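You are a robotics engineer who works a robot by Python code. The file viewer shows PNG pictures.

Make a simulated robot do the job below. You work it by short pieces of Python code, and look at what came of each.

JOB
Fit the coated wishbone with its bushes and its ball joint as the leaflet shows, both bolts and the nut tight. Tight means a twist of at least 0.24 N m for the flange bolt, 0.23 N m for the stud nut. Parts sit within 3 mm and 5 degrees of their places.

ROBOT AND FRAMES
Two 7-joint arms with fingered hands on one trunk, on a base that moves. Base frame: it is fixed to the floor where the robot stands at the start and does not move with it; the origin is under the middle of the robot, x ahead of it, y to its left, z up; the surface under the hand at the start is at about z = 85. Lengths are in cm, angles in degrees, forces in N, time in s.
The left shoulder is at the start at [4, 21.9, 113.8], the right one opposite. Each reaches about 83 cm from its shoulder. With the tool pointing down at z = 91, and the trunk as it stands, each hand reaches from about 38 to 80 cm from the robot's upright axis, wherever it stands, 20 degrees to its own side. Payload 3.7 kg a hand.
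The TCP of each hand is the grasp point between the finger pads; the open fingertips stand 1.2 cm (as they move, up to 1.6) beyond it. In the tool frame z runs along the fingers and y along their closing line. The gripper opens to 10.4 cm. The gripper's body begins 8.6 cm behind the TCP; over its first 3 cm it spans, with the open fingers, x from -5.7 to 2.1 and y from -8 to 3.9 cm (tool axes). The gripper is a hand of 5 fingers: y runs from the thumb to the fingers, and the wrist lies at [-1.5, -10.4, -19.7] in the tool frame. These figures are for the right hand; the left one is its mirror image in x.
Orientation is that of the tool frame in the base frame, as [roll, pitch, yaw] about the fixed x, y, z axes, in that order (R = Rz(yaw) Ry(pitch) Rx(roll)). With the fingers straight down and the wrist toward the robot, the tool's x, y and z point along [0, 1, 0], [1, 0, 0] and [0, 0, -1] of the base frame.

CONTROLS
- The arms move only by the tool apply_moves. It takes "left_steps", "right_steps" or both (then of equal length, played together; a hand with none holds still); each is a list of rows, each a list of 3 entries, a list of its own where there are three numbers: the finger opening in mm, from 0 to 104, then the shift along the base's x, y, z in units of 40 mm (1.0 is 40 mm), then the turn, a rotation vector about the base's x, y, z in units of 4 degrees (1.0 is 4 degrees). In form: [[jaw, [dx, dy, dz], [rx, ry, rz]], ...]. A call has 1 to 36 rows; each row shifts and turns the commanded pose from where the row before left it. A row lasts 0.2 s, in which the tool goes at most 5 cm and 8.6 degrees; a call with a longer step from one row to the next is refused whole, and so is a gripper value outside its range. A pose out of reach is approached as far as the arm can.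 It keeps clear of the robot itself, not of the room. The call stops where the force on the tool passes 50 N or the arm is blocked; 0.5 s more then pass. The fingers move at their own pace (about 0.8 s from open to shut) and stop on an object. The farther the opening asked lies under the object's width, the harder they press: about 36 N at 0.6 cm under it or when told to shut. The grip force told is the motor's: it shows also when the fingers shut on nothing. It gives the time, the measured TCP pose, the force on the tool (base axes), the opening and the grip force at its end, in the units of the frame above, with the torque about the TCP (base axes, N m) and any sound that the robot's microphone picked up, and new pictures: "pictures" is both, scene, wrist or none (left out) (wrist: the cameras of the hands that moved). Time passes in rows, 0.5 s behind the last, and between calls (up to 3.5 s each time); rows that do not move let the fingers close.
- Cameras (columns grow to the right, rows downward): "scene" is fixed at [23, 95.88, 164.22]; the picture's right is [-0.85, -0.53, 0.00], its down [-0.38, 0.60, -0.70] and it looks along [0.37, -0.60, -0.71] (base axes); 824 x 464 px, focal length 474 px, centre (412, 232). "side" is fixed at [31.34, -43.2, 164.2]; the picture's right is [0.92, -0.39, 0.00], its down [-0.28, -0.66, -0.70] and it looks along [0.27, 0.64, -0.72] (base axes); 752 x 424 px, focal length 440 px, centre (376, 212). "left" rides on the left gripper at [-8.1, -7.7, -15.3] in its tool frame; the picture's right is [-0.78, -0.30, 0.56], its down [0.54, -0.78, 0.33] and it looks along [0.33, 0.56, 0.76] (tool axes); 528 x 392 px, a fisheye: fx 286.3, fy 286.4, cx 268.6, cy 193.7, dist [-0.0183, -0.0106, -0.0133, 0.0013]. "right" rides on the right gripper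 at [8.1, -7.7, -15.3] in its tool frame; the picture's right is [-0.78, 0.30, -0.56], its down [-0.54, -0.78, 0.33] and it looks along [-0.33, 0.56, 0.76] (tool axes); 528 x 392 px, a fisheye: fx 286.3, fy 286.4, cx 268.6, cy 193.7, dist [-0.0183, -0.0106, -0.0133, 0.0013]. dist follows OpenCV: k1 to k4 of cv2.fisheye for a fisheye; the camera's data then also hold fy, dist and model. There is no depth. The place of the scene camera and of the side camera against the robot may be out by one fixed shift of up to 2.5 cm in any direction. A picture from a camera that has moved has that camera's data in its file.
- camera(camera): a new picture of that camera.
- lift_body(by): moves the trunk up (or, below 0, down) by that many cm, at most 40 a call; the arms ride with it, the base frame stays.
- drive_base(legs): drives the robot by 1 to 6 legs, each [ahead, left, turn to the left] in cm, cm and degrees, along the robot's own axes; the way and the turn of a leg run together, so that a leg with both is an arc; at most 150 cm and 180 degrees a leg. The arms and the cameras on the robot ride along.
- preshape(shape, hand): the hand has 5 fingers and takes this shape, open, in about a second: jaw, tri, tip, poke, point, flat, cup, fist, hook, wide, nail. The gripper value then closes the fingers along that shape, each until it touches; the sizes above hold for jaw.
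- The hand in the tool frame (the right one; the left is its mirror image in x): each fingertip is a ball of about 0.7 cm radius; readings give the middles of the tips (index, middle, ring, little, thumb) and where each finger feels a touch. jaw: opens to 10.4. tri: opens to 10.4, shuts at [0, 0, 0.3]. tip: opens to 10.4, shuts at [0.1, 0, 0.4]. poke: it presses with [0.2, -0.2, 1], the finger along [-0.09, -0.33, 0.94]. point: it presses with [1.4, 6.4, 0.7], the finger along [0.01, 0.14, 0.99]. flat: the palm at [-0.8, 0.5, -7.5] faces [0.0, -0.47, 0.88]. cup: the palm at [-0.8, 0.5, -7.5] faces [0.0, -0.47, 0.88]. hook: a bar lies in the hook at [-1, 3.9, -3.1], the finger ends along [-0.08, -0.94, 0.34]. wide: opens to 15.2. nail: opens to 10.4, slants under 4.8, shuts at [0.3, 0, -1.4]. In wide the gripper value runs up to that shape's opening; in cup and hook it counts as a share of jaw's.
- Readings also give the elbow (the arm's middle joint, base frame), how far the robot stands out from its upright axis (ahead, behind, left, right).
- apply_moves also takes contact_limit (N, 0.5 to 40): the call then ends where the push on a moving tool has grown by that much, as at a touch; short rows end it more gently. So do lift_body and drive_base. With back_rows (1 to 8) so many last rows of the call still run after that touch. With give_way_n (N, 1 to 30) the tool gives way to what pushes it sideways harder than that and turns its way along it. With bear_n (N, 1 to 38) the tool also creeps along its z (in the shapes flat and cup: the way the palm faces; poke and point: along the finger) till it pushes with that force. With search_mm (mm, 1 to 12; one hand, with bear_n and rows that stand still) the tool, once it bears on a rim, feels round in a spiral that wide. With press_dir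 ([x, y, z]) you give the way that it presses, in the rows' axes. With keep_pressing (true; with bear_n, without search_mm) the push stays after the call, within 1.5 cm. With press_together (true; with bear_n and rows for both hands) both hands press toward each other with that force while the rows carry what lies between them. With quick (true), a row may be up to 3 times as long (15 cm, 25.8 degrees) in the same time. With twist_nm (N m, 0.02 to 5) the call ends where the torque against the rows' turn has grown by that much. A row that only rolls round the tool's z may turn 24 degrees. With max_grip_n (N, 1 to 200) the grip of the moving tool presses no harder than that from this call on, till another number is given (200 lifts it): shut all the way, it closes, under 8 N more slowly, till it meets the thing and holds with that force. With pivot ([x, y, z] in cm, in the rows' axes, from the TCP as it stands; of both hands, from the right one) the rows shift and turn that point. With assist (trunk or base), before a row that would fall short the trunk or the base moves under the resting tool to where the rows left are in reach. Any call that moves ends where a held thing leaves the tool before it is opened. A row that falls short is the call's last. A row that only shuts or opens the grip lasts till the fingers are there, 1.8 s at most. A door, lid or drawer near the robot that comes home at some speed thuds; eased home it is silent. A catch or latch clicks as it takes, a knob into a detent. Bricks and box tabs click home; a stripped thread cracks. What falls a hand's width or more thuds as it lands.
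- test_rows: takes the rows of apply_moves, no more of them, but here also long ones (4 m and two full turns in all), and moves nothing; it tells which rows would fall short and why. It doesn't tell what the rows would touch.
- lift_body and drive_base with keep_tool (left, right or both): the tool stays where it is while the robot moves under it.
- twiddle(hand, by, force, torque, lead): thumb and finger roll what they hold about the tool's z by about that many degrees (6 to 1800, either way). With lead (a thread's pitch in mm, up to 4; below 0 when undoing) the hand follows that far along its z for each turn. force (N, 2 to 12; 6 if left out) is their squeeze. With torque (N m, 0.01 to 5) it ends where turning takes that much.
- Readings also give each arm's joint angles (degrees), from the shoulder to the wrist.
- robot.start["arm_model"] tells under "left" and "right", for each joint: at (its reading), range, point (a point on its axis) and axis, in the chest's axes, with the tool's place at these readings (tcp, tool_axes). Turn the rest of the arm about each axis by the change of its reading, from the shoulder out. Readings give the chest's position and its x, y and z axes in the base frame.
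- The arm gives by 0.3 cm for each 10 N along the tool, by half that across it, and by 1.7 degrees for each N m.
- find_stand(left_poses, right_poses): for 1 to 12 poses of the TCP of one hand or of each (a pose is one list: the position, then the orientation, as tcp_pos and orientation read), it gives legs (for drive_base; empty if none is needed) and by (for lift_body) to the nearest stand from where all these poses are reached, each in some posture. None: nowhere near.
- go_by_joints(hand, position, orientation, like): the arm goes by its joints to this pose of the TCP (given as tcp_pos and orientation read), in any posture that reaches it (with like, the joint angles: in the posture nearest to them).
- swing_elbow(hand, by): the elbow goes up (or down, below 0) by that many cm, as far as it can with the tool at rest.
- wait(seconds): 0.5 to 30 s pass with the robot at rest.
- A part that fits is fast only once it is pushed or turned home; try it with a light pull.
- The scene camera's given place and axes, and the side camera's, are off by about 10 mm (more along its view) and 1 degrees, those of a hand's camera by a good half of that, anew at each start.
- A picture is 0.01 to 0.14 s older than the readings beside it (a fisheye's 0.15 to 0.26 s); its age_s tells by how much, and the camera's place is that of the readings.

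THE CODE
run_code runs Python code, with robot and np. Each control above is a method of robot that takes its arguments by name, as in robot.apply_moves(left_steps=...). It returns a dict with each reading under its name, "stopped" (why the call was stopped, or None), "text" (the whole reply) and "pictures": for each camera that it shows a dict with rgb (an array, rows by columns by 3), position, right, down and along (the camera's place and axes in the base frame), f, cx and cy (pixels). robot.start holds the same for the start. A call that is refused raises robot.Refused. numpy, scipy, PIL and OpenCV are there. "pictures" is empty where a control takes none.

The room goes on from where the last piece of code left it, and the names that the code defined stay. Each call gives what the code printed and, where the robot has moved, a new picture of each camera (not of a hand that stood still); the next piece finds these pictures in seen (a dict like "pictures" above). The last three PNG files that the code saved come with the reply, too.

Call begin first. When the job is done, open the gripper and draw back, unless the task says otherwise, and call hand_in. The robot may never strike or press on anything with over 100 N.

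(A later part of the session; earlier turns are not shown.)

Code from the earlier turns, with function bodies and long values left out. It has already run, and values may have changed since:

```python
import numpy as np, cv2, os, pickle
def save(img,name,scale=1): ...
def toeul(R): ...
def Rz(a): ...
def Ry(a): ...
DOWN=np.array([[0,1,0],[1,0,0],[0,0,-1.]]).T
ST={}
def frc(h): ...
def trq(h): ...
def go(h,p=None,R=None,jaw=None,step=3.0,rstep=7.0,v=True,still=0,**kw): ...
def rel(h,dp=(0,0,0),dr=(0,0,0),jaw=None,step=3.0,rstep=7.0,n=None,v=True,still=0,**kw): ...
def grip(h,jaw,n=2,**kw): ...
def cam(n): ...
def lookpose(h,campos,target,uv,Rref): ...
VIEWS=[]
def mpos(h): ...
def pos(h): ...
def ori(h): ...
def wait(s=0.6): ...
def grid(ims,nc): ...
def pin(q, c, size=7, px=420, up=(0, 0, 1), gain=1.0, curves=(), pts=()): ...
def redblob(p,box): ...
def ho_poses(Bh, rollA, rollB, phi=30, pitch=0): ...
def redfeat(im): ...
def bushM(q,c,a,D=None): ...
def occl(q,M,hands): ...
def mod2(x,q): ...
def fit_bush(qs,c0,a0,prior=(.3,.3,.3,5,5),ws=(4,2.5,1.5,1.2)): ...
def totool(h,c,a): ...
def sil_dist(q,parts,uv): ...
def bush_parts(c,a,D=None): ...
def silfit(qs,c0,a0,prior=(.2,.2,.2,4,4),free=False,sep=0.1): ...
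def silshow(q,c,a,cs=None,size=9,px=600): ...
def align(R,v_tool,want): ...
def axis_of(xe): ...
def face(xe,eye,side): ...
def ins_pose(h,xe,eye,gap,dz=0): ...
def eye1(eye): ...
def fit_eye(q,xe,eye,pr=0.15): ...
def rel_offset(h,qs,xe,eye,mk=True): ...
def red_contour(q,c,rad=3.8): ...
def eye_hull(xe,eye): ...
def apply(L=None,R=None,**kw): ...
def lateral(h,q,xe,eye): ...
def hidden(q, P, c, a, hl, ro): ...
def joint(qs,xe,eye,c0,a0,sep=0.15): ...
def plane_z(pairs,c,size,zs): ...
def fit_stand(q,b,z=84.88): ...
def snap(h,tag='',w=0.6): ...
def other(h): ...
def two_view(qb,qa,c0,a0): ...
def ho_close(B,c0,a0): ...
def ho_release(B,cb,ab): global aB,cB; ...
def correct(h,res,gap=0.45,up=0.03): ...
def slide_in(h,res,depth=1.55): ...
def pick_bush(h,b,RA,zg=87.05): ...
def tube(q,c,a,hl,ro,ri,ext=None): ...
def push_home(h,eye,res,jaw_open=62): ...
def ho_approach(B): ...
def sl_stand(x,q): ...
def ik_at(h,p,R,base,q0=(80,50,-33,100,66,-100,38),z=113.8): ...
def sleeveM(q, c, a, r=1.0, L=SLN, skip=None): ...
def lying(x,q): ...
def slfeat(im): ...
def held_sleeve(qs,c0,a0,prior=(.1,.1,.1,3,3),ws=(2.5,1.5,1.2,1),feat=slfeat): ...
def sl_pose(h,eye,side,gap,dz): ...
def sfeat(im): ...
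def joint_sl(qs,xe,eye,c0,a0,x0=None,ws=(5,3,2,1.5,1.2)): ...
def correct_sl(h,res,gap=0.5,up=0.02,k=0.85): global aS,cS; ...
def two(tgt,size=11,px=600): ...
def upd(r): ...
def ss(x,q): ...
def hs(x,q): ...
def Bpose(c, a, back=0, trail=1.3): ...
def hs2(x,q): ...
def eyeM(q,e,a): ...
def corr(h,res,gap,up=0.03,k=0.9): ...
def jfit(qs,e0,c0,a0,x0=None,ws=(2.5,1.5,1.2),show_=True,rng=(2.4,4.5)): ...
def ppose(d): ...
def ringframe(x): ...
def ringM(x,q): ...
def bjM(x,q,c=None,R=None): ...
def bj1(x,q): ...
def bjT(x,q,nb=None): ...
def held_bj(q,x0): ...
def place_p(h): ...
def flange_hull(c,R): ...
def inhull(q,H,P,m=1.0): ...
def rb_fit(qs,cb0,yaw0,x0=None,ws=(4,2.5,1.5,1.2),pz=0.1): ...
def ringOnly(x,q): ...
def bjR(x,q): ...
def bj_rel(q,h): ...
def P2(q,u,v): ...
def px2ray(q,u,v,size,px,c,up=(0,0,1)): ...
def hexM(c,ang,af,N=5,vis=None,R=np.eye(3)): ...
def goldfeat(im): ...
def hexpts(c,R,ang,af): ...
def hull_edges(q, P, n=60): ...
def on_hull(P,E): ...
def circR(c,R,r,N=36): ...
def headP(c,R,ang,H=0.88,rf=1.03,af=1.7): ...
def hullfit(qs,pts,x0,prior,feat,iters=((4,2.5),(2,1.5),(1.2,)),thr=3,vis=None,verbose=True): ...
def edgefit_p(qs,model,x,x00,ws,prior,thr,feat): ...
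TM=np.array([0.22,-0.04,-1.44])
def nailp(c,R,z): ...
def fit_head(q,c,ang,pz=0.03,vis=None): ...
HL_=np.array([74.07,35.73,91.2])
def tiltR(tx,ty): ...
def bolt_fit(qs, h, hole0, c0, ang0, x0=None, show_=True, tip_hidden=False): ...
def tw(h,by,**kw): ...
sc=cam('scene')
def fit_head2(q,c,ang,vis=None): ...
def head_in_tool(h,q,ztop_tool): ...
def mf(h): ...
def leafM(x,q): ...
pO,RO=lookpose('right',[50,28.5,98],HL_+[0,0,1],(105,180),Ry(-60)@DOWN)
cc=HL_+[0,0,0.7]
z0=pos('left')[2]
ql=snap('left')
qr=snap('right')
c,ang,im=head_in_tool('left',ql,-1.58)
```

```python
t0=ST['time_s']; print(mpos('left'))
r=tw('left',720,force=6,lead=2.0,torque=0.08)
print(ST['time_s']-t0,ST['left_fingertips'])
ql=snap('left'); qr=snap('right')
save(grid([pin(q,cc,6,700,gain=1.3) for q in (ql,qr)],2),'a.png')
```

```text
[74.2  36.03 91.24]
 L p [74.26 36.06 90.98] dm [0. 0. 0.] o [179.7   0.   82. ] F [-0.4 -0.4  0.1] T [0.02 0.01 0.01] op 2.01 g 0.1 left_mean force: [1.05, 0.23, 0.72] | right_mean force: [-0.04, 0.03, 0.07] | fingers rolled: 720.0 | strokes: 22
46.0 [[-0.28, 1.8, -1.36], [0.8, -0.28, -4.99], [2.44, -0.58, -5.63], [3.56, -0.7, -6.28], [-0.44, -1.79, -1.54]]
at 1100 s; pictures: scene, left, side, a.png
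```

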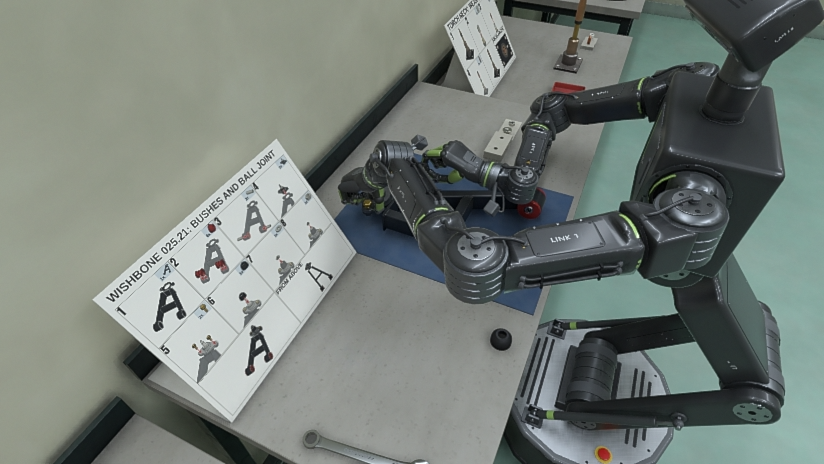

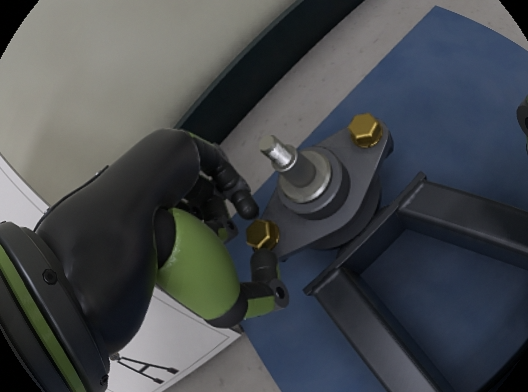

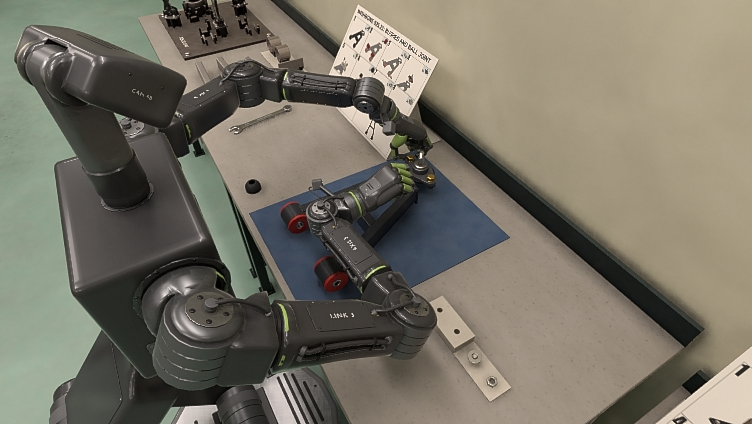

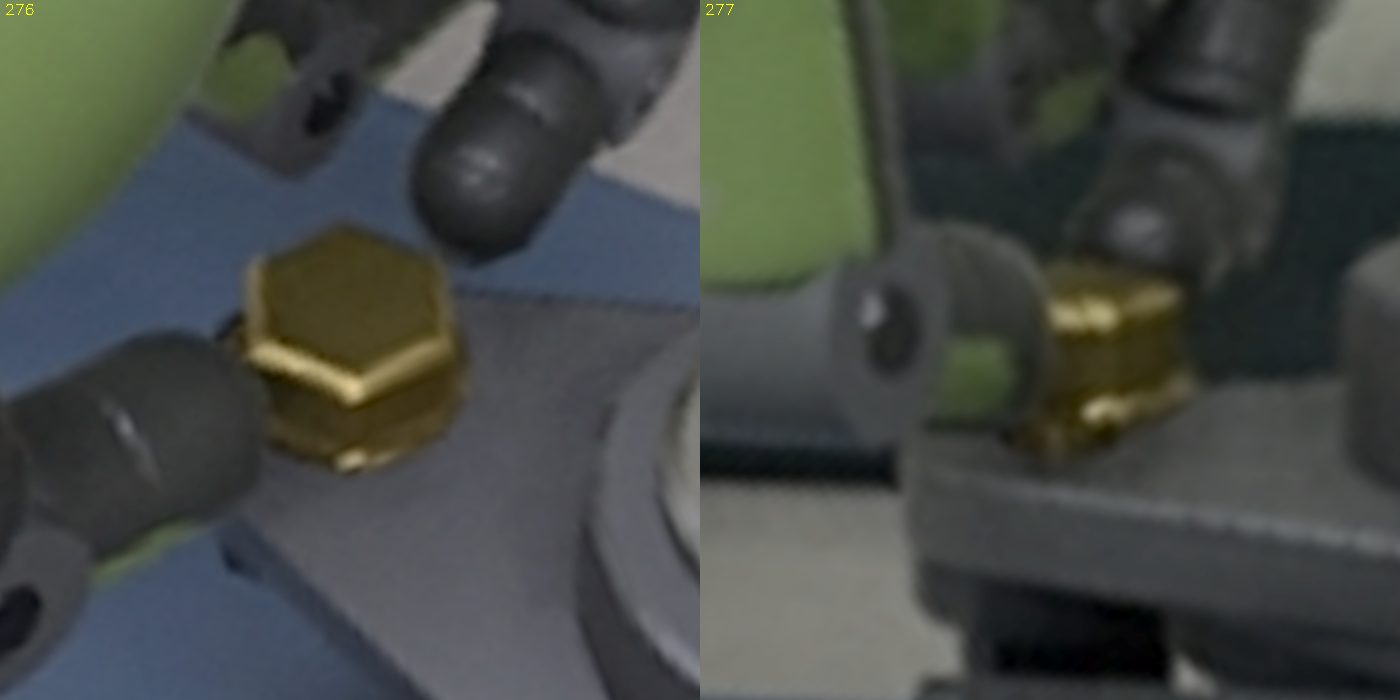

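```python
t0=ST['time_s']
r=tw('left',720,force=7,lead=2.0,torque=0.1)
print(ST['time_s']-t0,ST['left_fingertips'])
ql=snap('left'); qr=snap('right')
save(grid([pin(q,cc,6,700,gain=1.3) for q in (ql,qr)],2),'a.png')
```

```text
L p [73.91 36.03 90.74] dm [0. 0. 0.] o [-179.9    0.1  122.9] F [ 0.3 -0.7 -0.7] T [0.   0.02 0.02] op 3.61 g 0.1 fingers rolled: 717.0 | strokes: 22 | stopped: the twist at the wrist rose to the torque asked for
78.09999999999991 [[-0.25, 2.52, -1.34], [0.84, -0.25, -4.81], [2.48, -0.72, -5.66], [3.66, -0.75, -6.18], [-0.12, -2.58, -1.49]]
at 1180 s; pictures: scene, left, side, a.png
```

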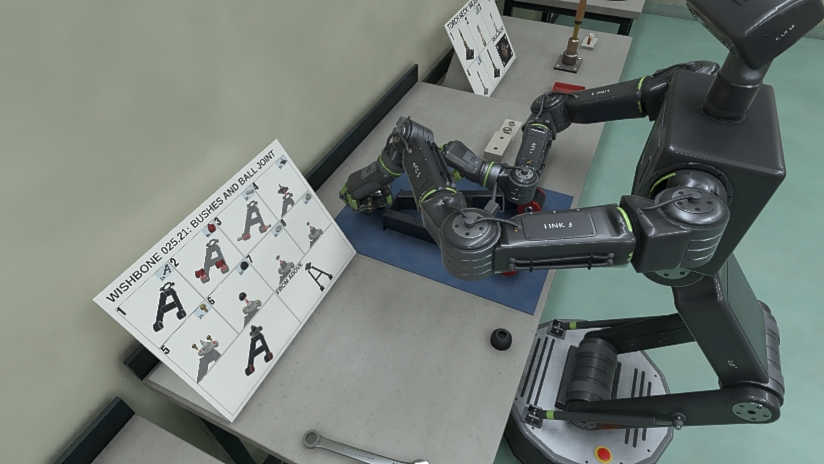

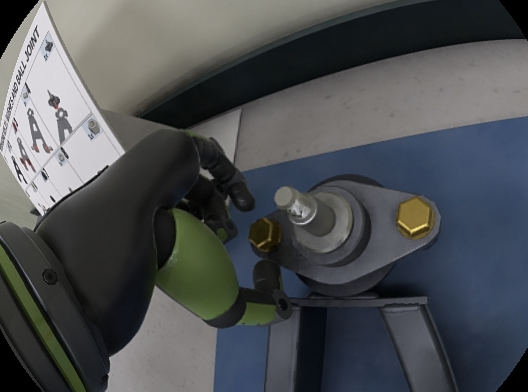

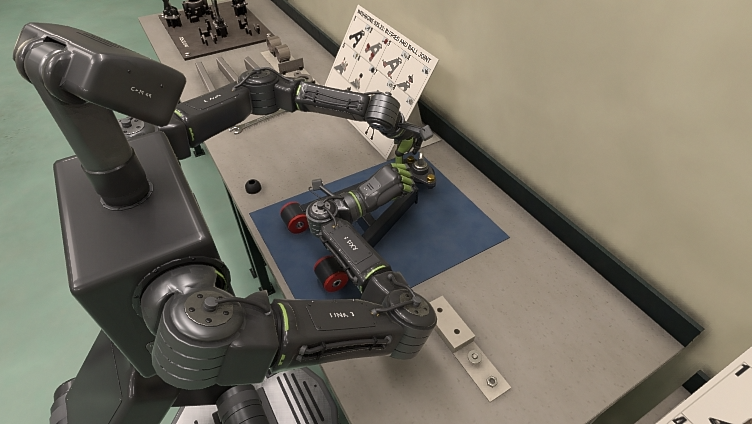

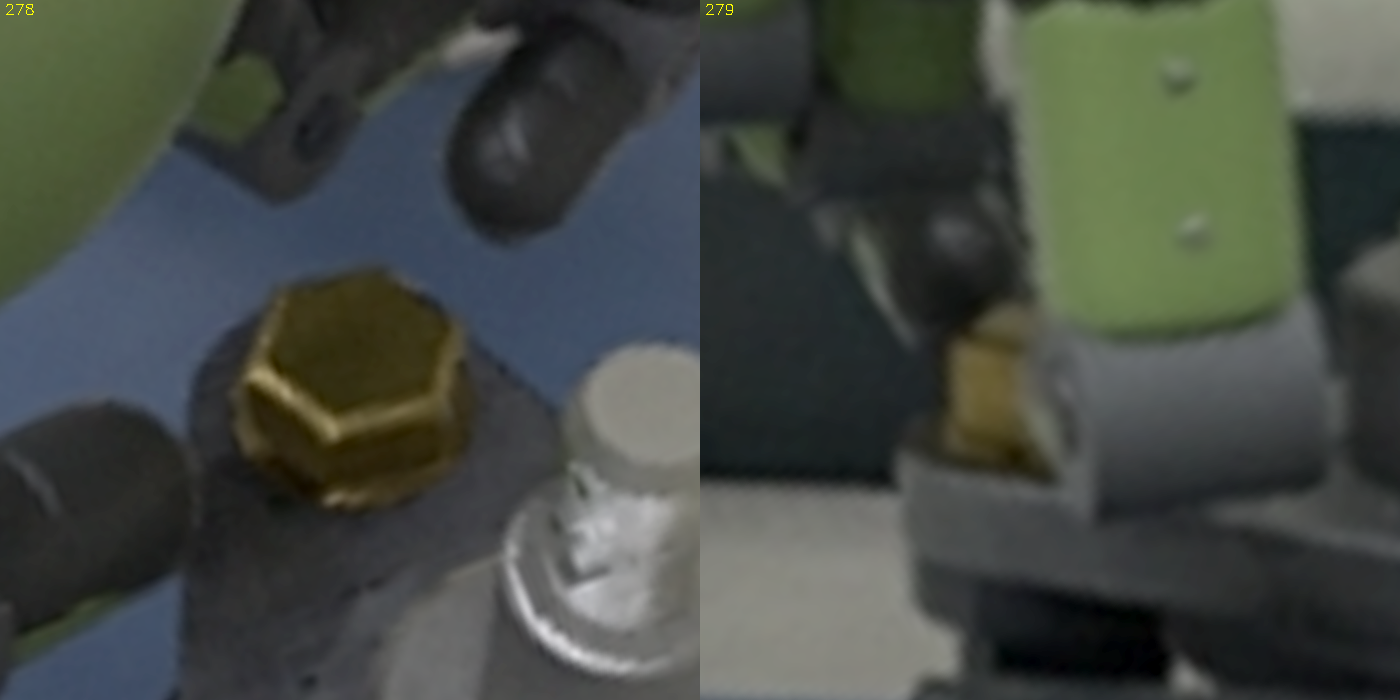

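```python
c,ang,im=head_in_tool('left',ql,-1.42)
s2=cam('scene')
a=sc['rgb'][130:430,80:370]; b=s2['rgb'][130:430,80:370]
ga=cv2.cvtColor(a,cv2.COLOR_RGB2GRAY).astype(np.float32); gb=cv2.cvtColor(b,cv2.COLOR_RGB2GRAY).astype(np.float32)
print('leaflet shift px',cv2.phaseCorrelate(ga[:,:230],gb[:,:230]))
save(im,'a.png'); print(ST['left_joint angles'])
```

```text
head top in tool [-0.46 -0.13 -1.42] flat angle 0.3 scale 1.01
leaflet shift px ((-0.002559497447236936, -0.002147429293671621), 0.9963054483466678)
[83.3, 28.3, -85.3, 80.5, 47.5, -82.5, 79.2]
at 1180 s; pictures: a.png
```

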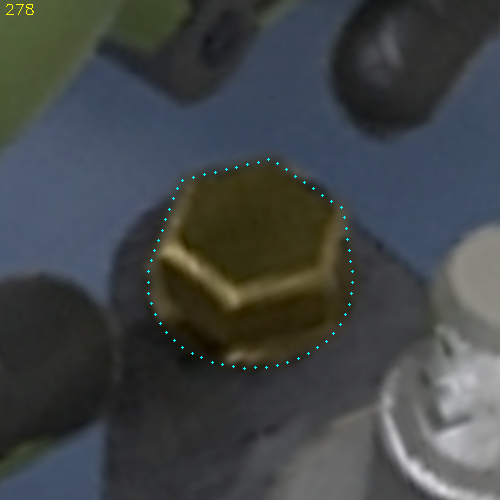

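```python
R_=ori('left')
rel('left',R_@np.array([-0.2,-0.03,0]),n=2,jaw=22,v=False)
r=rel('left',[0,0,-0.25],n=3,contact_limit=2.2,still=1)
c,ang,im=head_in_tool('left',snap('left'),-1.6)
grip('left',0,n=3,max_grip_n=7); print(ST['left_fingertips'])
grip('left',0,n=4,max_grip_n=30); print(ST['left_fingertips'])
ql=snap('left'); qr=snap('right')
save(grid([pin(q,cc,6,600,gain=1.3) for q in (ql,qr)],2),'a.png')
```

```text
L p [74.05 35.85 90.49] dm [ 0.02 -0.01  0.06] o [-179.9    0.1  122.9] F [0.8 0.4 0.5] T [-0.01  0.03 -0.04] op 2.28 g 0.0 left joints allow a turn about the tool's z of: [110.0, -70.0]
head top in tool [-0.22 -0.07 -1.6 ] flat angle -0.4 scale 0.97
 L p [74.05 35.85 90.49] dm [0.12 0.14 0.18] o [-179.9    0.1  122.9] F [1.9 0.  0.1] T [-0.04 -0.04  0.01] op 1.33 g 6.4 left_mean force: [0.88, 0.4, 0.67] | left_touch: [[-0.12, 0.73, -0.92], -, -, -, [-0.3, -0.95, -1.49]] | right_mean force: [0.01, 0.0, 0.01] | left joints allow a turn about the tool's z of: [110.0, -70.0]
[[-0.33, 1.39, -1.45], [0.9, -0.32, -5.52], [2.53, -0.67, -6.27], [3.65, -0.74, -6.79], [-0.27, -1.52, -1.49]]
 L p [74.05 35.85 90.49] dm [0.13 0.14 0.23] o [-179.9    0.1  122.9] F [1.6 1.2 2.4] T [ 0.   -0.06 -0.06] op 1.14 g 30.3 left_mean force: [2.19, 0.72, 1.84] | left_touch: [[0.01, 0.78, -0.79], -, -, -, [-0.09, -0.9, -1.03]] | right_mean force: [0.12, -0.09, -0.1] | left joints allow a turn about the tool's z of: [110.0, -70.0]
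[[-0.35, 1.25, -1.32], [0.93, -0.25, -5.82], [2.45, -0.56, -6.51], [3.69, -0.61, -7.05], [-0.29, -1.35, -1.49]]
at 1186 s; pictures: scene, left, side, a.png
```

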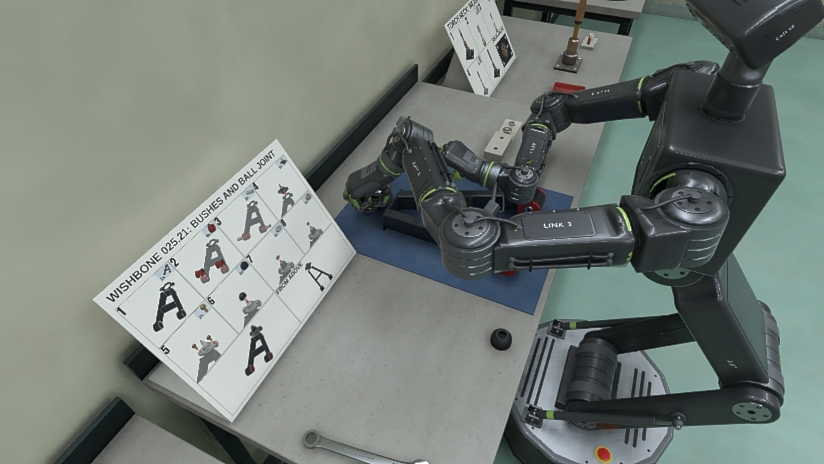

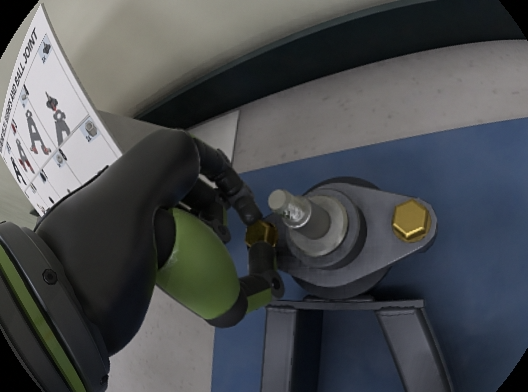

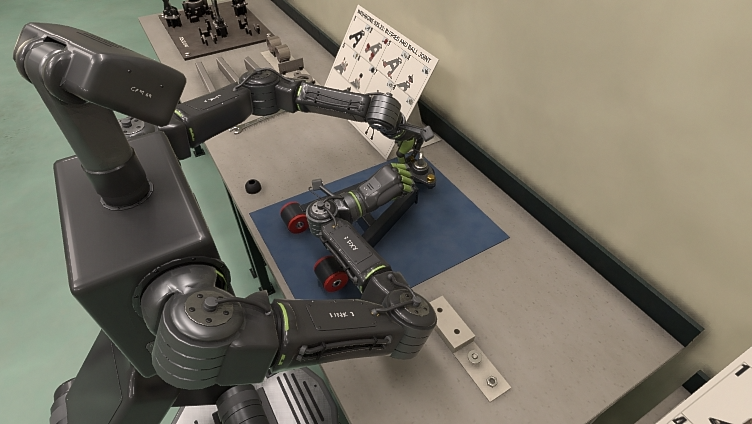

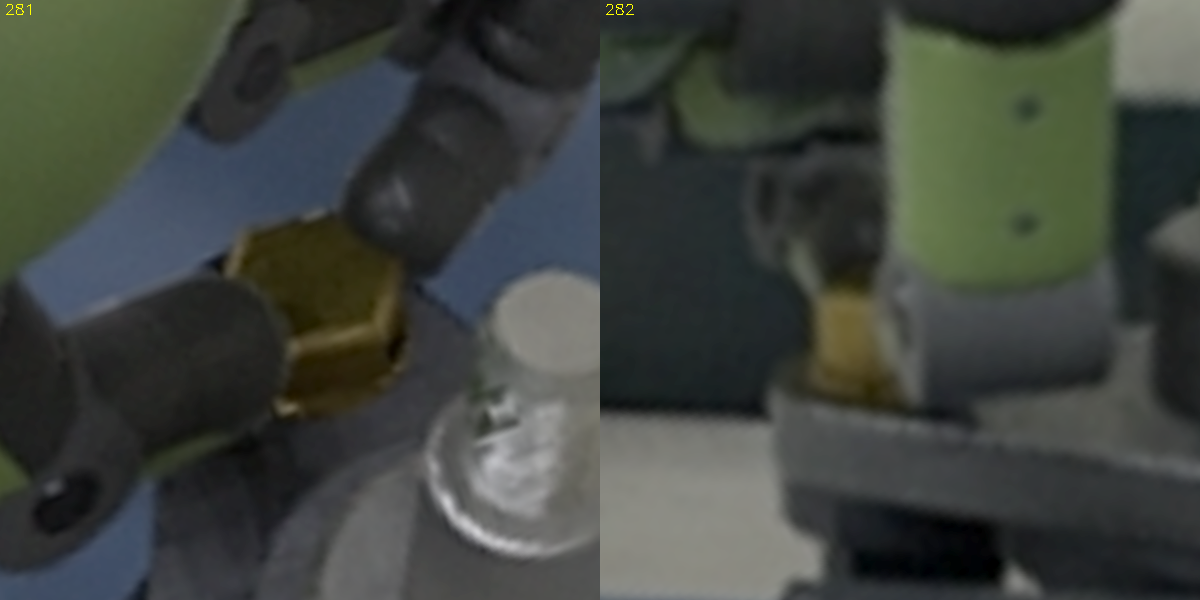

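```python
def tq_about(h,pt_tool,n=1):
    T=[]
    for k in range(n):
        if k: wait(0.5)
        r_=ori(h)@np.asarray(pt_tool,float)/100
        T.append((trq(h)-np.cross(r_,frc(h)))[2])
    return float(np.mean(T))
def tighten(h,pt,target,maxdeg,step=5):
    tot=0
    while tot<maxdeg:
        r=rel(h,[0,0,0],[0,0,-step],n=2,pivot=list(map(float,ori(h)@np.asarray(pt,float))),v=False); tot+=step
        T=tq_about(h,pt); t=np.array(ST[h+'_fingertips'])
        print(tot,'Tz %.3f'%T,'F',frc(h),'op',ST[h+'_opening'],'g',ST[h+'_grip_force'],t[0],t[4],[l for l in r['text'].split('\n') if l.startswith(('heard',h+'_touch','stopped'))])
        if r['stopped'] or T>=target or ST[h+'_opening']<0.6 or 'heard' in r['text']: break
    return tot
print('zero',tq_about('left',[-0.25,-0.05,0],3))
tot=tighten('left',[-0.25,-0.05,0],0.32,40)
ql=snap('left'); qr=snap('right')
save(grid([pin(q,cc,6,600,gain=1.3) for q in (ql,qr)],2),'a.png')
```

```text
zero -0.05435454782414351
5 Tz -0.019 F [3.3 1.3 3.6] op 1.14 g 29.9 [-0.35  1.25 -1.32] [-0.4  -1.44 -1.47] ['left_touch: [[0.03, 0.68, -0.8], -, -, -, [-0.06, -0.91, -0.91]]']
10 Tz 0.151 F [-0.7  1.3  3.8] op 1.08 g 30.0 [-0.35  1.25 -1.32] [-0.52 -1.38 -1.44] ['left_touch: [[-0.39, 0.92, -0.82], -, -, -, [-0.27, -0.9, -0.92]]']
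15 Tz 0.164 F [-1.9  1.8  3.2] op 1.07 g 30.0 [-0.35  1.25 -1.32] [-0.52 -1.38 -1.44] ['left_touch: [[-0.67, 0.82, -0.74], -, -, -, [-0.25, -0.83, -0.92]]']
20 Tz 0.205 F [2.1 1.2 3.5] op 1.06 g 29.9 [-0.35  1.25 -1.32] [-0.45 -1.4  -1.53] ['left_touch: [[-0.54, 0.82, -0.84], -, -, -, [-0.11, -0.92, -0.88]]']
25 Tz 0.238 F [0.8 2.3 4. ] op 1.06 g 30.7 [-0.35  1.25 -1.32] [-0.45 -1.4  -1.53] ['left_touch: [[-0.62, 0.92, -0.78], -, -, -, [-0.11, -0.85, -0.93]]']
30 Tz 0.269 F [0.8 2.2 3.1] op 1.05 g 30.5 [-0.35  1.25 -1.32] [-0.45 -1.4  -1.53] ['left_touch: [[-0.55, 0.95, -0.79], -, -, -, [-0.12, -0.94, -0.9]]']
35 Tz 0.269 F [1.  1.9 2.9] op 1.04 g 30.3 [-0.35  1.25 -1.32] [-0.45 -1.41 -1.51] ['left_touch: [[-0.6, 0.84, -0.76], -, -, -, [-0.24, -0.93, -0.93]]']
40 Tz 0.317 F [1.3 0.7 4.2] op 1.03 g 29.9 [-0.35  1.25 -1.32] [-0.37 -1.46 -1.41] ['left_touch: [[-0.58, 0.87, -0.79], -, -, -, [-0.07, -0.88, -0.92]]']
at 1194 s; pictures: scene, left, side, a.png
```

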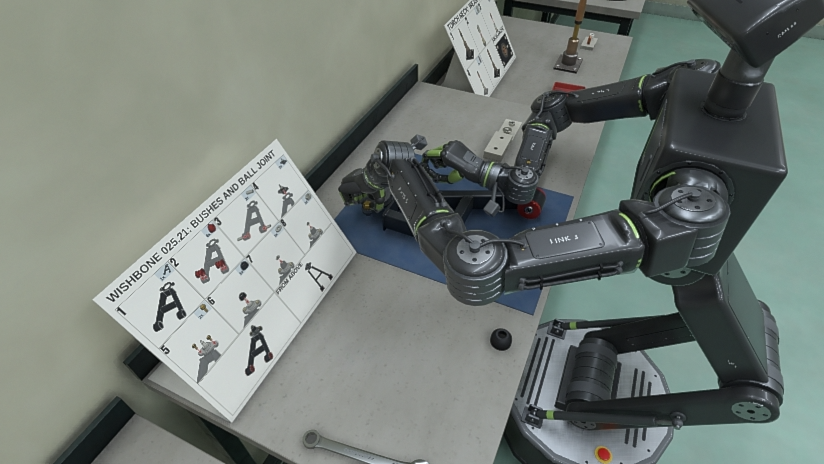

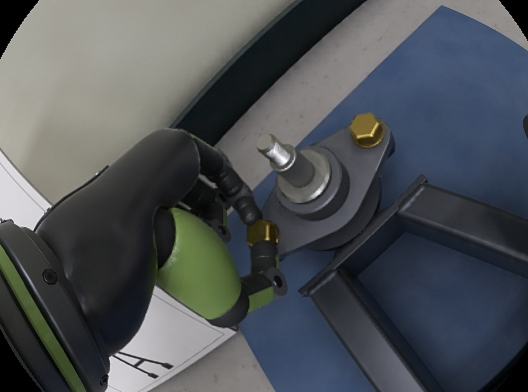

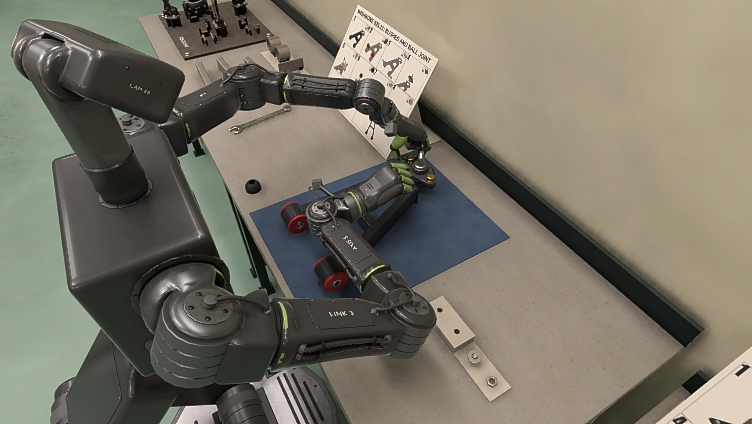

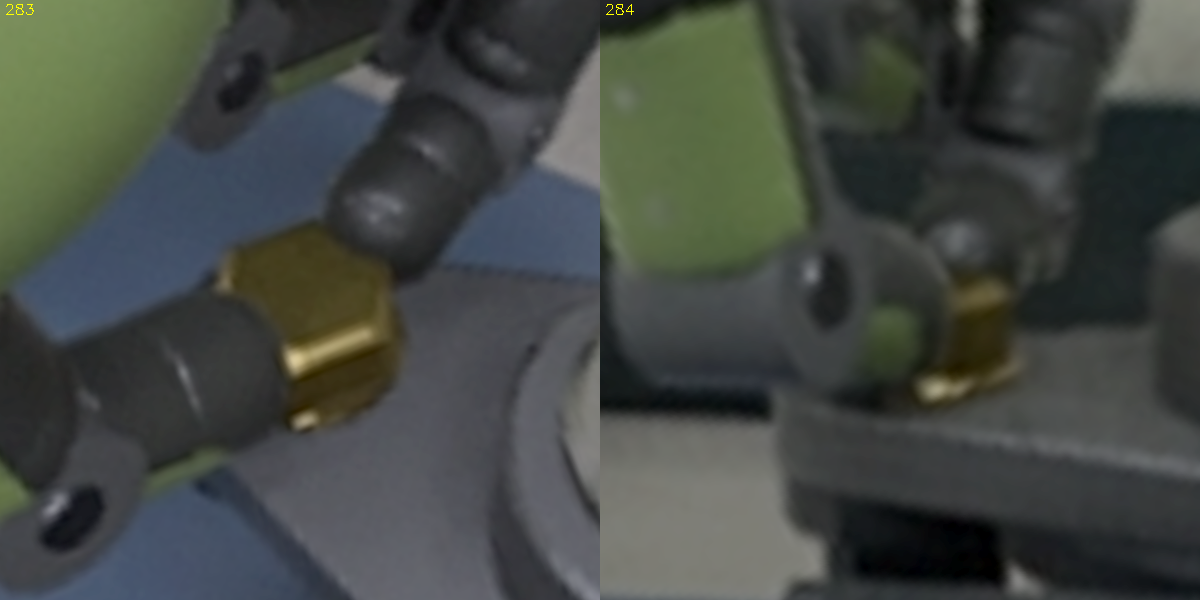

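```python
pt=[-0.25,-0.05,0]
T=tq_about('left',pt,6); print('held torque',T)
if T<0.315:
    tot+=tighten('left',pt,0.5,6,step=6); print('held torque',tq_about('left',pt,6))
q_before=snap('left')
rel('left',[0,0,0],[0,0,4],n=2,pivot=list(map(float,ori('left')@np.array(pt))),v=False); print('after unloading',tq_about('left',pt,2))
grip('left',28,n=3)
print('zero',tq_about('left',pt,5))
ql=snap('left'); c,ang,im=head_in_tool('left',ql,-1.55); print('hand yaw',toeul(ori('left'))[2]-90,'-> flats at',toeul(ori('left'))[2]-90+ang,'(were at 33.2)')
save(grid([im,pin(snap('right'),cc,5,500,gain=1.3)],2),'a.png')
```

```text
held torque 0.3146910220066441
6 Tz 0.395 F [ 2.1 -0.5  3.6] op 1.02 g 30.3 [-0.35  1.25 -1.32] [-0.36 -1.39 -1.5 ] ['left_touch: [[-0.51, 0.85, -0.82], -, -, -, [-0.08, -0.91, -0.94]]']
held torque 0.34481149394691996
after unloading 0.18994603112351827
 L p [74.23 35.85 90.49] dm [0.08 0.08 0.13] o [-179.9    0.1   80.9] F [-0.6 -0.4 -0.1] T [-0.01  0.    0.01] op 2.87 g 0.1 left_mean force: [0.0, -0.38, 0.53] | right_mean force: [-0.05, -0.01, 0.09] | left joints allow a turn about the tool's z of: [70.0, -110.0]
zero 0.00812558515797773
head top in tool [-0.19 -0.17 -1.55] flat angle 3.0 scale 1.01
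hand yaw -9.099999999999966 -> flats at -6.068538892800518 (were at 33.2)
at 1207 s; pictures: scene, left, side, a.png
```

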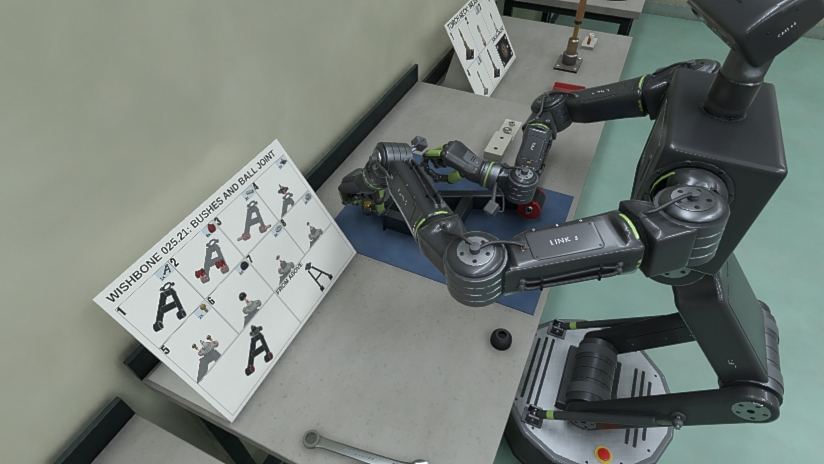

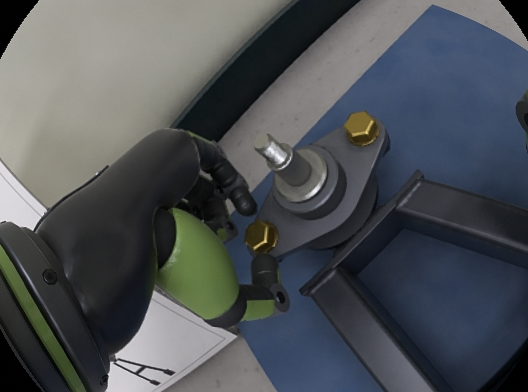

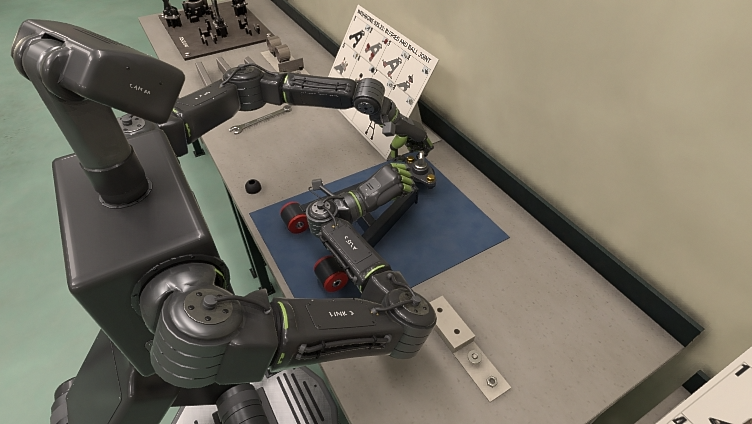

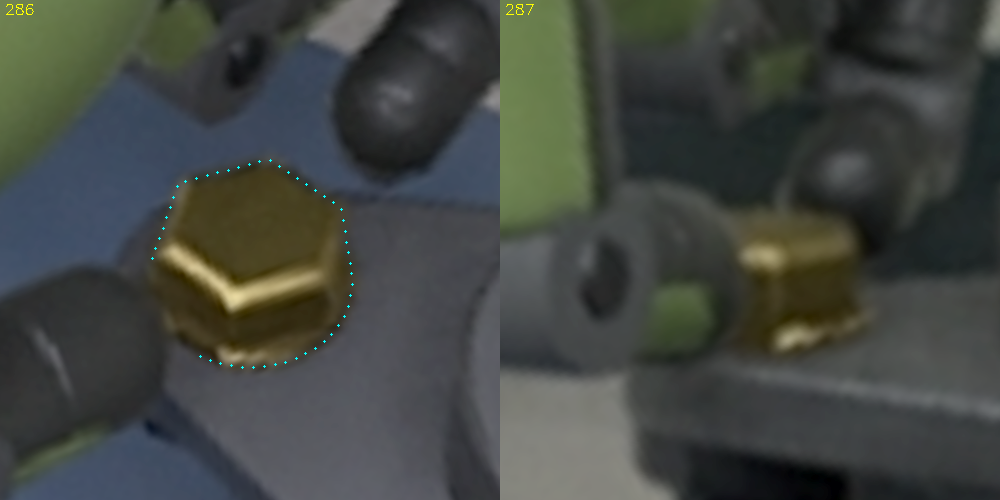

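```python
rel('left',jaw=30,n=1,v=False); rel('left',[0,0,8],step=1.5,v=False)
go('left',[62,46,106],Rz(0)@DOWN)
go('right',pos('right')+[-2,-8,7],step=2,v=False)
go('right',[68,12,103],Rz(10)@DOWN,jaw=28); print(ST['right_joint angles'])
RI=Rz(15)@DOWN; BR_=np.array([75.32,26.62,92.3])
go('right',BR_+[0,-3,7]-RI@TM,RI,step=2,v=False)
go('right',BR_+[0,0,1.2]-RI@TM,RI,step=1.2,contact_limit=3); print(ST['right_joint angles'])
q=snap('right'); zt=pos('right')[2]-92.3
c,ang,im=head_in_tool('right',q,zt); save(im,'a.png')
```

```text
L p [ 61.98  46.   105.97] dm [-0.09  0.01 -0.13] o [180.   0.  90.] F [0.5 0.4 0. ] T [ 0.05 -0.03 -0.01] op 3.01 g 0.1 left joints allow a turn about the tool's z of: [110.0, -150.0]
 R p [ 68.02  12.02 103.  ] dm [0.08 0.1  0.01] o [-180.    0.  100.] F [0.3 0.  0.1] T [-0.02  0.02  0.03] op 2.76 g 0.0 right joints allow a turn about the tool's z of: [120.0, -130.0]
[78.2, 22.8, -57.9, 100.4, 47.7, -101.7, 57.7]
 R p [75.43 26.41 92.05] dm [ 0.08 -0.04 -0.04] o [-180.    0.  105.] F [0.1 0.1 0.3] T [ 0.02 -0.01  0.01] op 2.76 g 0.1 right joints allow a turn about the tool's z of: [40.0, -70.0]
[76.2, -1.2, -68.6, 60.1, 38.9, -76.4, 49.9]
head top in tool [ 0.36 -0.15 -0.25] flat angle 8.4 scale 1.02
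at 1221 s; pictures: scene, right, left, side, a.png
```

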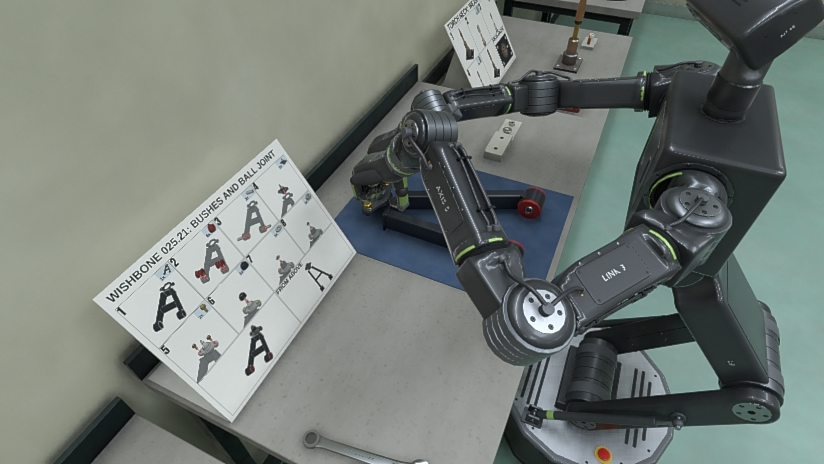

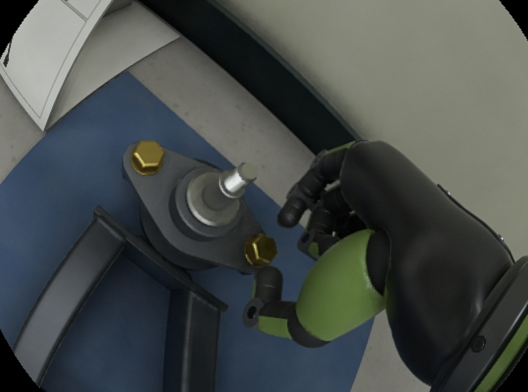

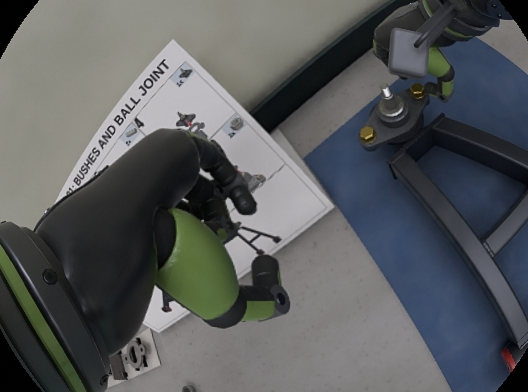

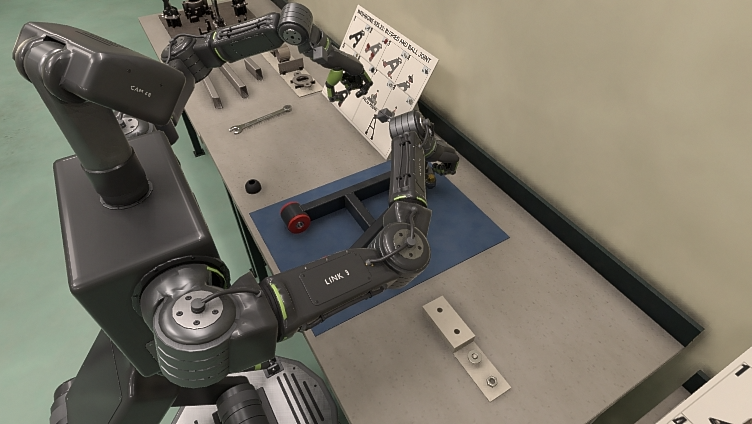

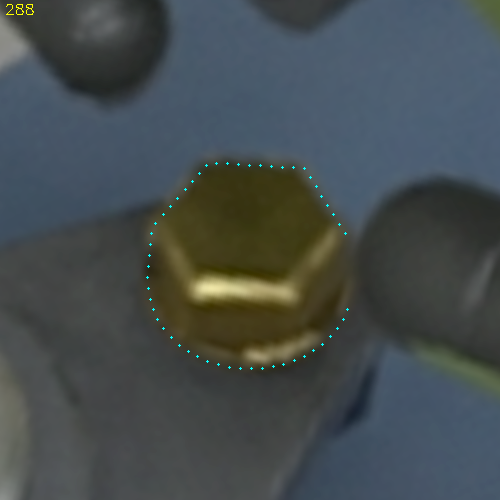

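```python
R_=ori('right')
rel('right',R_@np.array([0.08,-0.02,0]),n=1,v=False)
rel('right',[0,0,90.75-pos('right')[2]],n=8,contact_limit=2.2,jaw=24,still=1)
c,ang,im=head_in_tool('right',snap('right'),-1.55)
r=tw('right',330,force=7,lead=2.0)
q=snap('right'); c,ang,im2=head_in_tool('right',q,-1.55); ql=snap('left')
save(grid([im,im2,pin(ql,BR_-[0,0,.5],5,500,gain=1.3)],3),'a.png')
```

```text
R p [75.44 26.47 90.73] dm [ 0.12  0.02 -0.1 ] o [-180.    0.  105.] F [ 0.6  0.5 -0.3] T [ 0.01 -0.01 -0.02] op 2.38 g 0.0 right joints allow a turn about the tool's z of: [40.0, -70.0]
head top in tool [ 0.28 -0.14 -1.55] flat angle 12.4 scale 1.02
 R p [75.4  26.47 90.42] dm [0. 0. 0.] o [-179.9    0.   105. ] F [-0.1 -0.5  0.6] T [0.   0.   0.01] op 2.12 g 0.0 left_mean force: [0.01, -0.2, 0.09] | right_mean force: [0.73, 0.34, 0.27] | fingers rolled: 329.0 | strokes: 11
head top in tool [ 0.29 -0.13 -1.55] flat angle 24.5 scale 1.02
at 1250 s; pictures: scene, right, side, a.png
```

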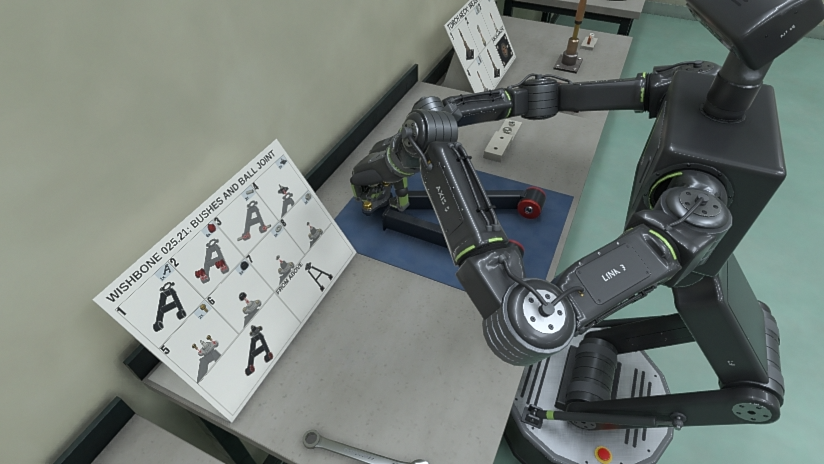

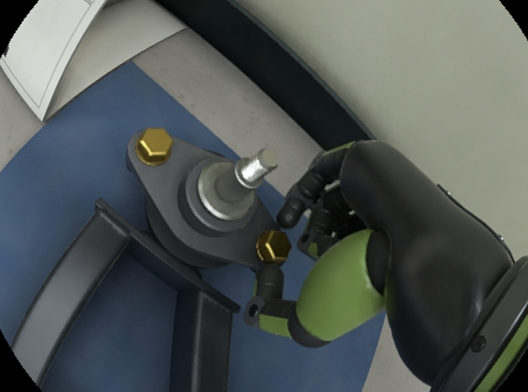

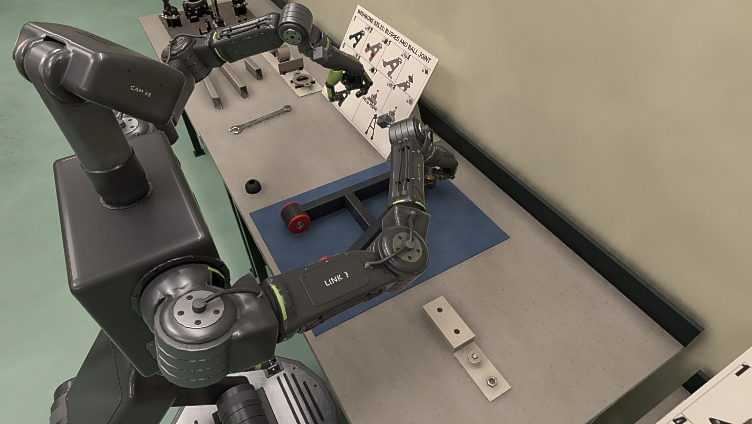

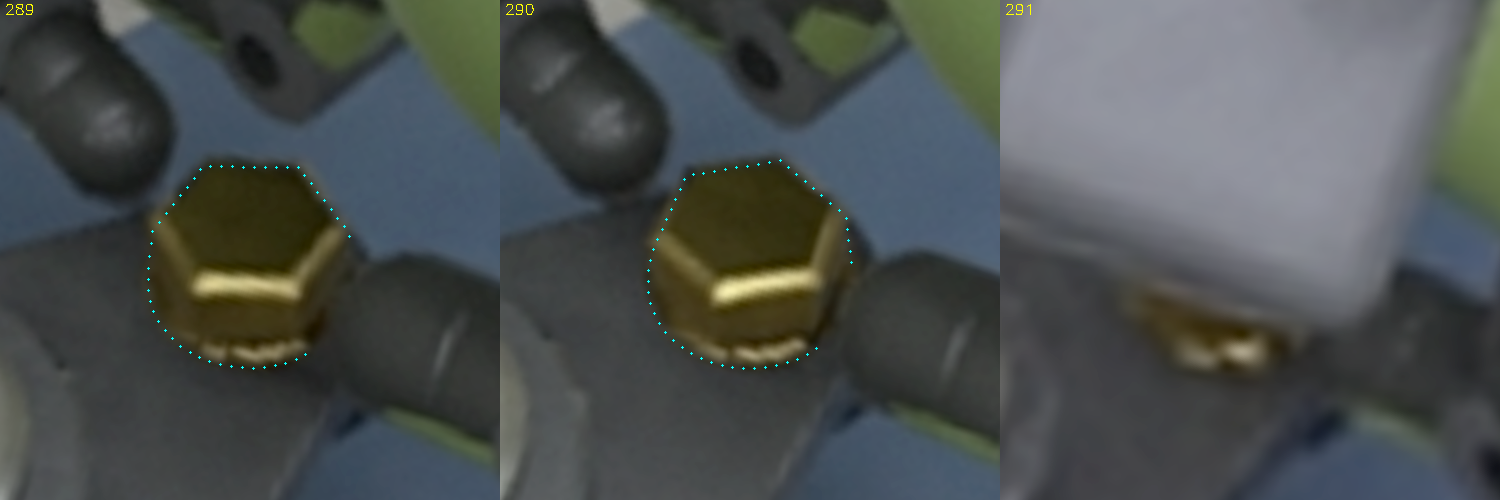

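```python
ptR=[0.27,-0.1,0]
def regrip(h,pt,ang,ztool=-1.55,force=30,up=0.2,jaw=27):
    rel(h,[0,0,up],n=2,jaw=jaw,v=False)
    rel(h,[0,0,0],[0,0,ang],pivot=list(map(float,ori(h)@np.array(pt,float))),rstep=6,v=False)
    rel(h,[0,0,-up],n=3,jaw=22,contact_limit=2.2,still=1)
    c,a,im=head_in_tool(h,snap(h),ztool)
    grip(h,0,n=3,max_grip_n=7,v=False); grip(h,0,n=3,max_grip_n=force); print(ST[h+'_fingertips'])
    return c,a
c,a=regrip('right',ptR,24.5)
print('zero',tq_about('right',ptR,3))
tot=tighten('right',ptR,0.31,55)
print(toeul(ori('right')))
```

```text
R p [75.52 26.57 90.45] dm [-0.06 -0.08  0.05] o [-179.9   -0.   129.5] F [0.2 1.1 1.2] T [ 0.   -0.02  0.  ] op 2.15 g 0.0 right_touch: [[0.55, 1.38, -0.59], -, -, -, -] | right joints allow a turn about the tool's z of: [70.0, -40.0]
head top in tool [ 0.17 -0.13 -1.55] flat angle -3.8 scale 1.03
 R p [75.52 26.57 90.45] dm [-0.01 -0.09  0.08] o [-179.9   -0.   129.5] F [2.  0.2 1.4] T [ 0.02  0.01 -0.01] op 1.34 g 30.0 left_mean force: [-0.04, 0.24, -0.13] | right_mean force: [1.51, 0.07, 0.92] | right_touch: [[0.08, 0.95, -0.67], -, -, -, [0.19, -1.1, -0.87]] | right joints allow a turn about the tool's z of: [70.0, -40.0]
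[[0.35, 1.58, -1.34], [-0.88, -0.15, -5.76], [-2.5, -0.42, -6.53], [-3.61, -0.54, -7.03], [0.34, -1.71, -1.57]]
zero 0.017079378254701853
5 Tz 0.016 F [2.6 0.6 3.2] op 1.29 g 29.9 [ 0.31  1.43 -1.24] [ 0.19 -1.61 -1.4 ] ['right_touch: [[0.14, 0.94, -0.72], -, -, -, [0.05, -1.02, -0.72]]']
10 Tz 0.006 F [ 3.1 -0.1  3.2] op 1.28 g 29.8 [ 0.26  1.5  -1.28] [ 0.19 -1.61 -1.4 ] ['right_touch: [[0.14, 0.96, -0.75], -, -, -, [0.16, -1.11, -0.72]]']
15 Tz 0.001 F [0.2 0.3 2.8] op 1.26 g 30.3 [ 0.3  1.4 -1.3] [ 0.19 -1.61 -1.4 ] ['right_touch: [[0.11, 0.93, -0.65], -, -, -, [0.07, -1.04, -0.79]]']
20 Tz 0.026 F [ 2.7 -0.2  3.7] op 1.29 g 29.4 [ 0.3  1.4 -1.3] [ 0.19 -1.61 -1.4 ] ['right_touch: [[0.1, 0.96, -0.75], -, -, -, [0.11, -1.08, -0.71]]']
25 Tz 0.022 F [ 1.6 -1.3  3.7] op 1.28 g 30.1 [ 0.3  1.4 -1.3] [ 0.19 -1.61 -1.4 ] ['right_touch: [[0.07, 1.01, -0.66], -, -, -, [-0.03, -1.12, -0.72]]']
30 Tz -0.004 F [1.5 1.6 3.9] op 1.28 g 30.6 [ 0.3  1.4 -1.3] [ 0.19 -1.61 -1.4 ] ['right_touch: [[0.11, 0.92, -0.72], -, -, -, [0.11, -1.14, -0.7]]']
35 Tz 0.046 F [1.9 1.  3.4] op 1.28 g 29.7 [ 0.3  1.4 -1.3] [ 0.19 -1.61 -1.4 ] ['right_touch: [[0.05, 0.9, -0.79], -, -, -, [0.11, -1.12, -0.71]]']
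40 Tz 0.039 F [3.3 0.2 3.6] op 1.28 g 29.8 [ 0.3  1.4 -1.3] [ 0.19 -1.61 -1.4 ] ['right_touch: [[0.08, 1.05, -0.67], -, -, -, [0.13, -1.08, -0.74]]']
45 Tz 0.057 F [2.2 0.6 4.5] op 1.27 g 30.0 [ 0.28  1.4  -1.22] [ 0.19 -1.61 -1.4 ] ['right_touch: [[0.11, 0.99, -0.75], -, -, -, [0.14, -1.11, -0.7]]']
50 Tz 0.017 F [ 2.4 -0.6  4.2] op 1.27 g 29.7 [ 0.28  1.4  -1.22] [ 0.19 -1.61 -1.4 ] ['right_touch: [[0.11, 0.98, -0.7], -, -, -, [0.17, -1.1, -0.73]]']
55 Tz 0.012 F [0.6 1.4 0.9] op 1.27 g 29.4 [ 0.28  1.4  -1.22] [ 0.19 -1.61 -1.4 ] ['right_touch: [[0.14, 1.08, -0.77], -, -, -, [0.06, -1.07, -0.72]]']
[-179.92    0.02   74.55]
at 1265 s; pictures: scene, right, side
```

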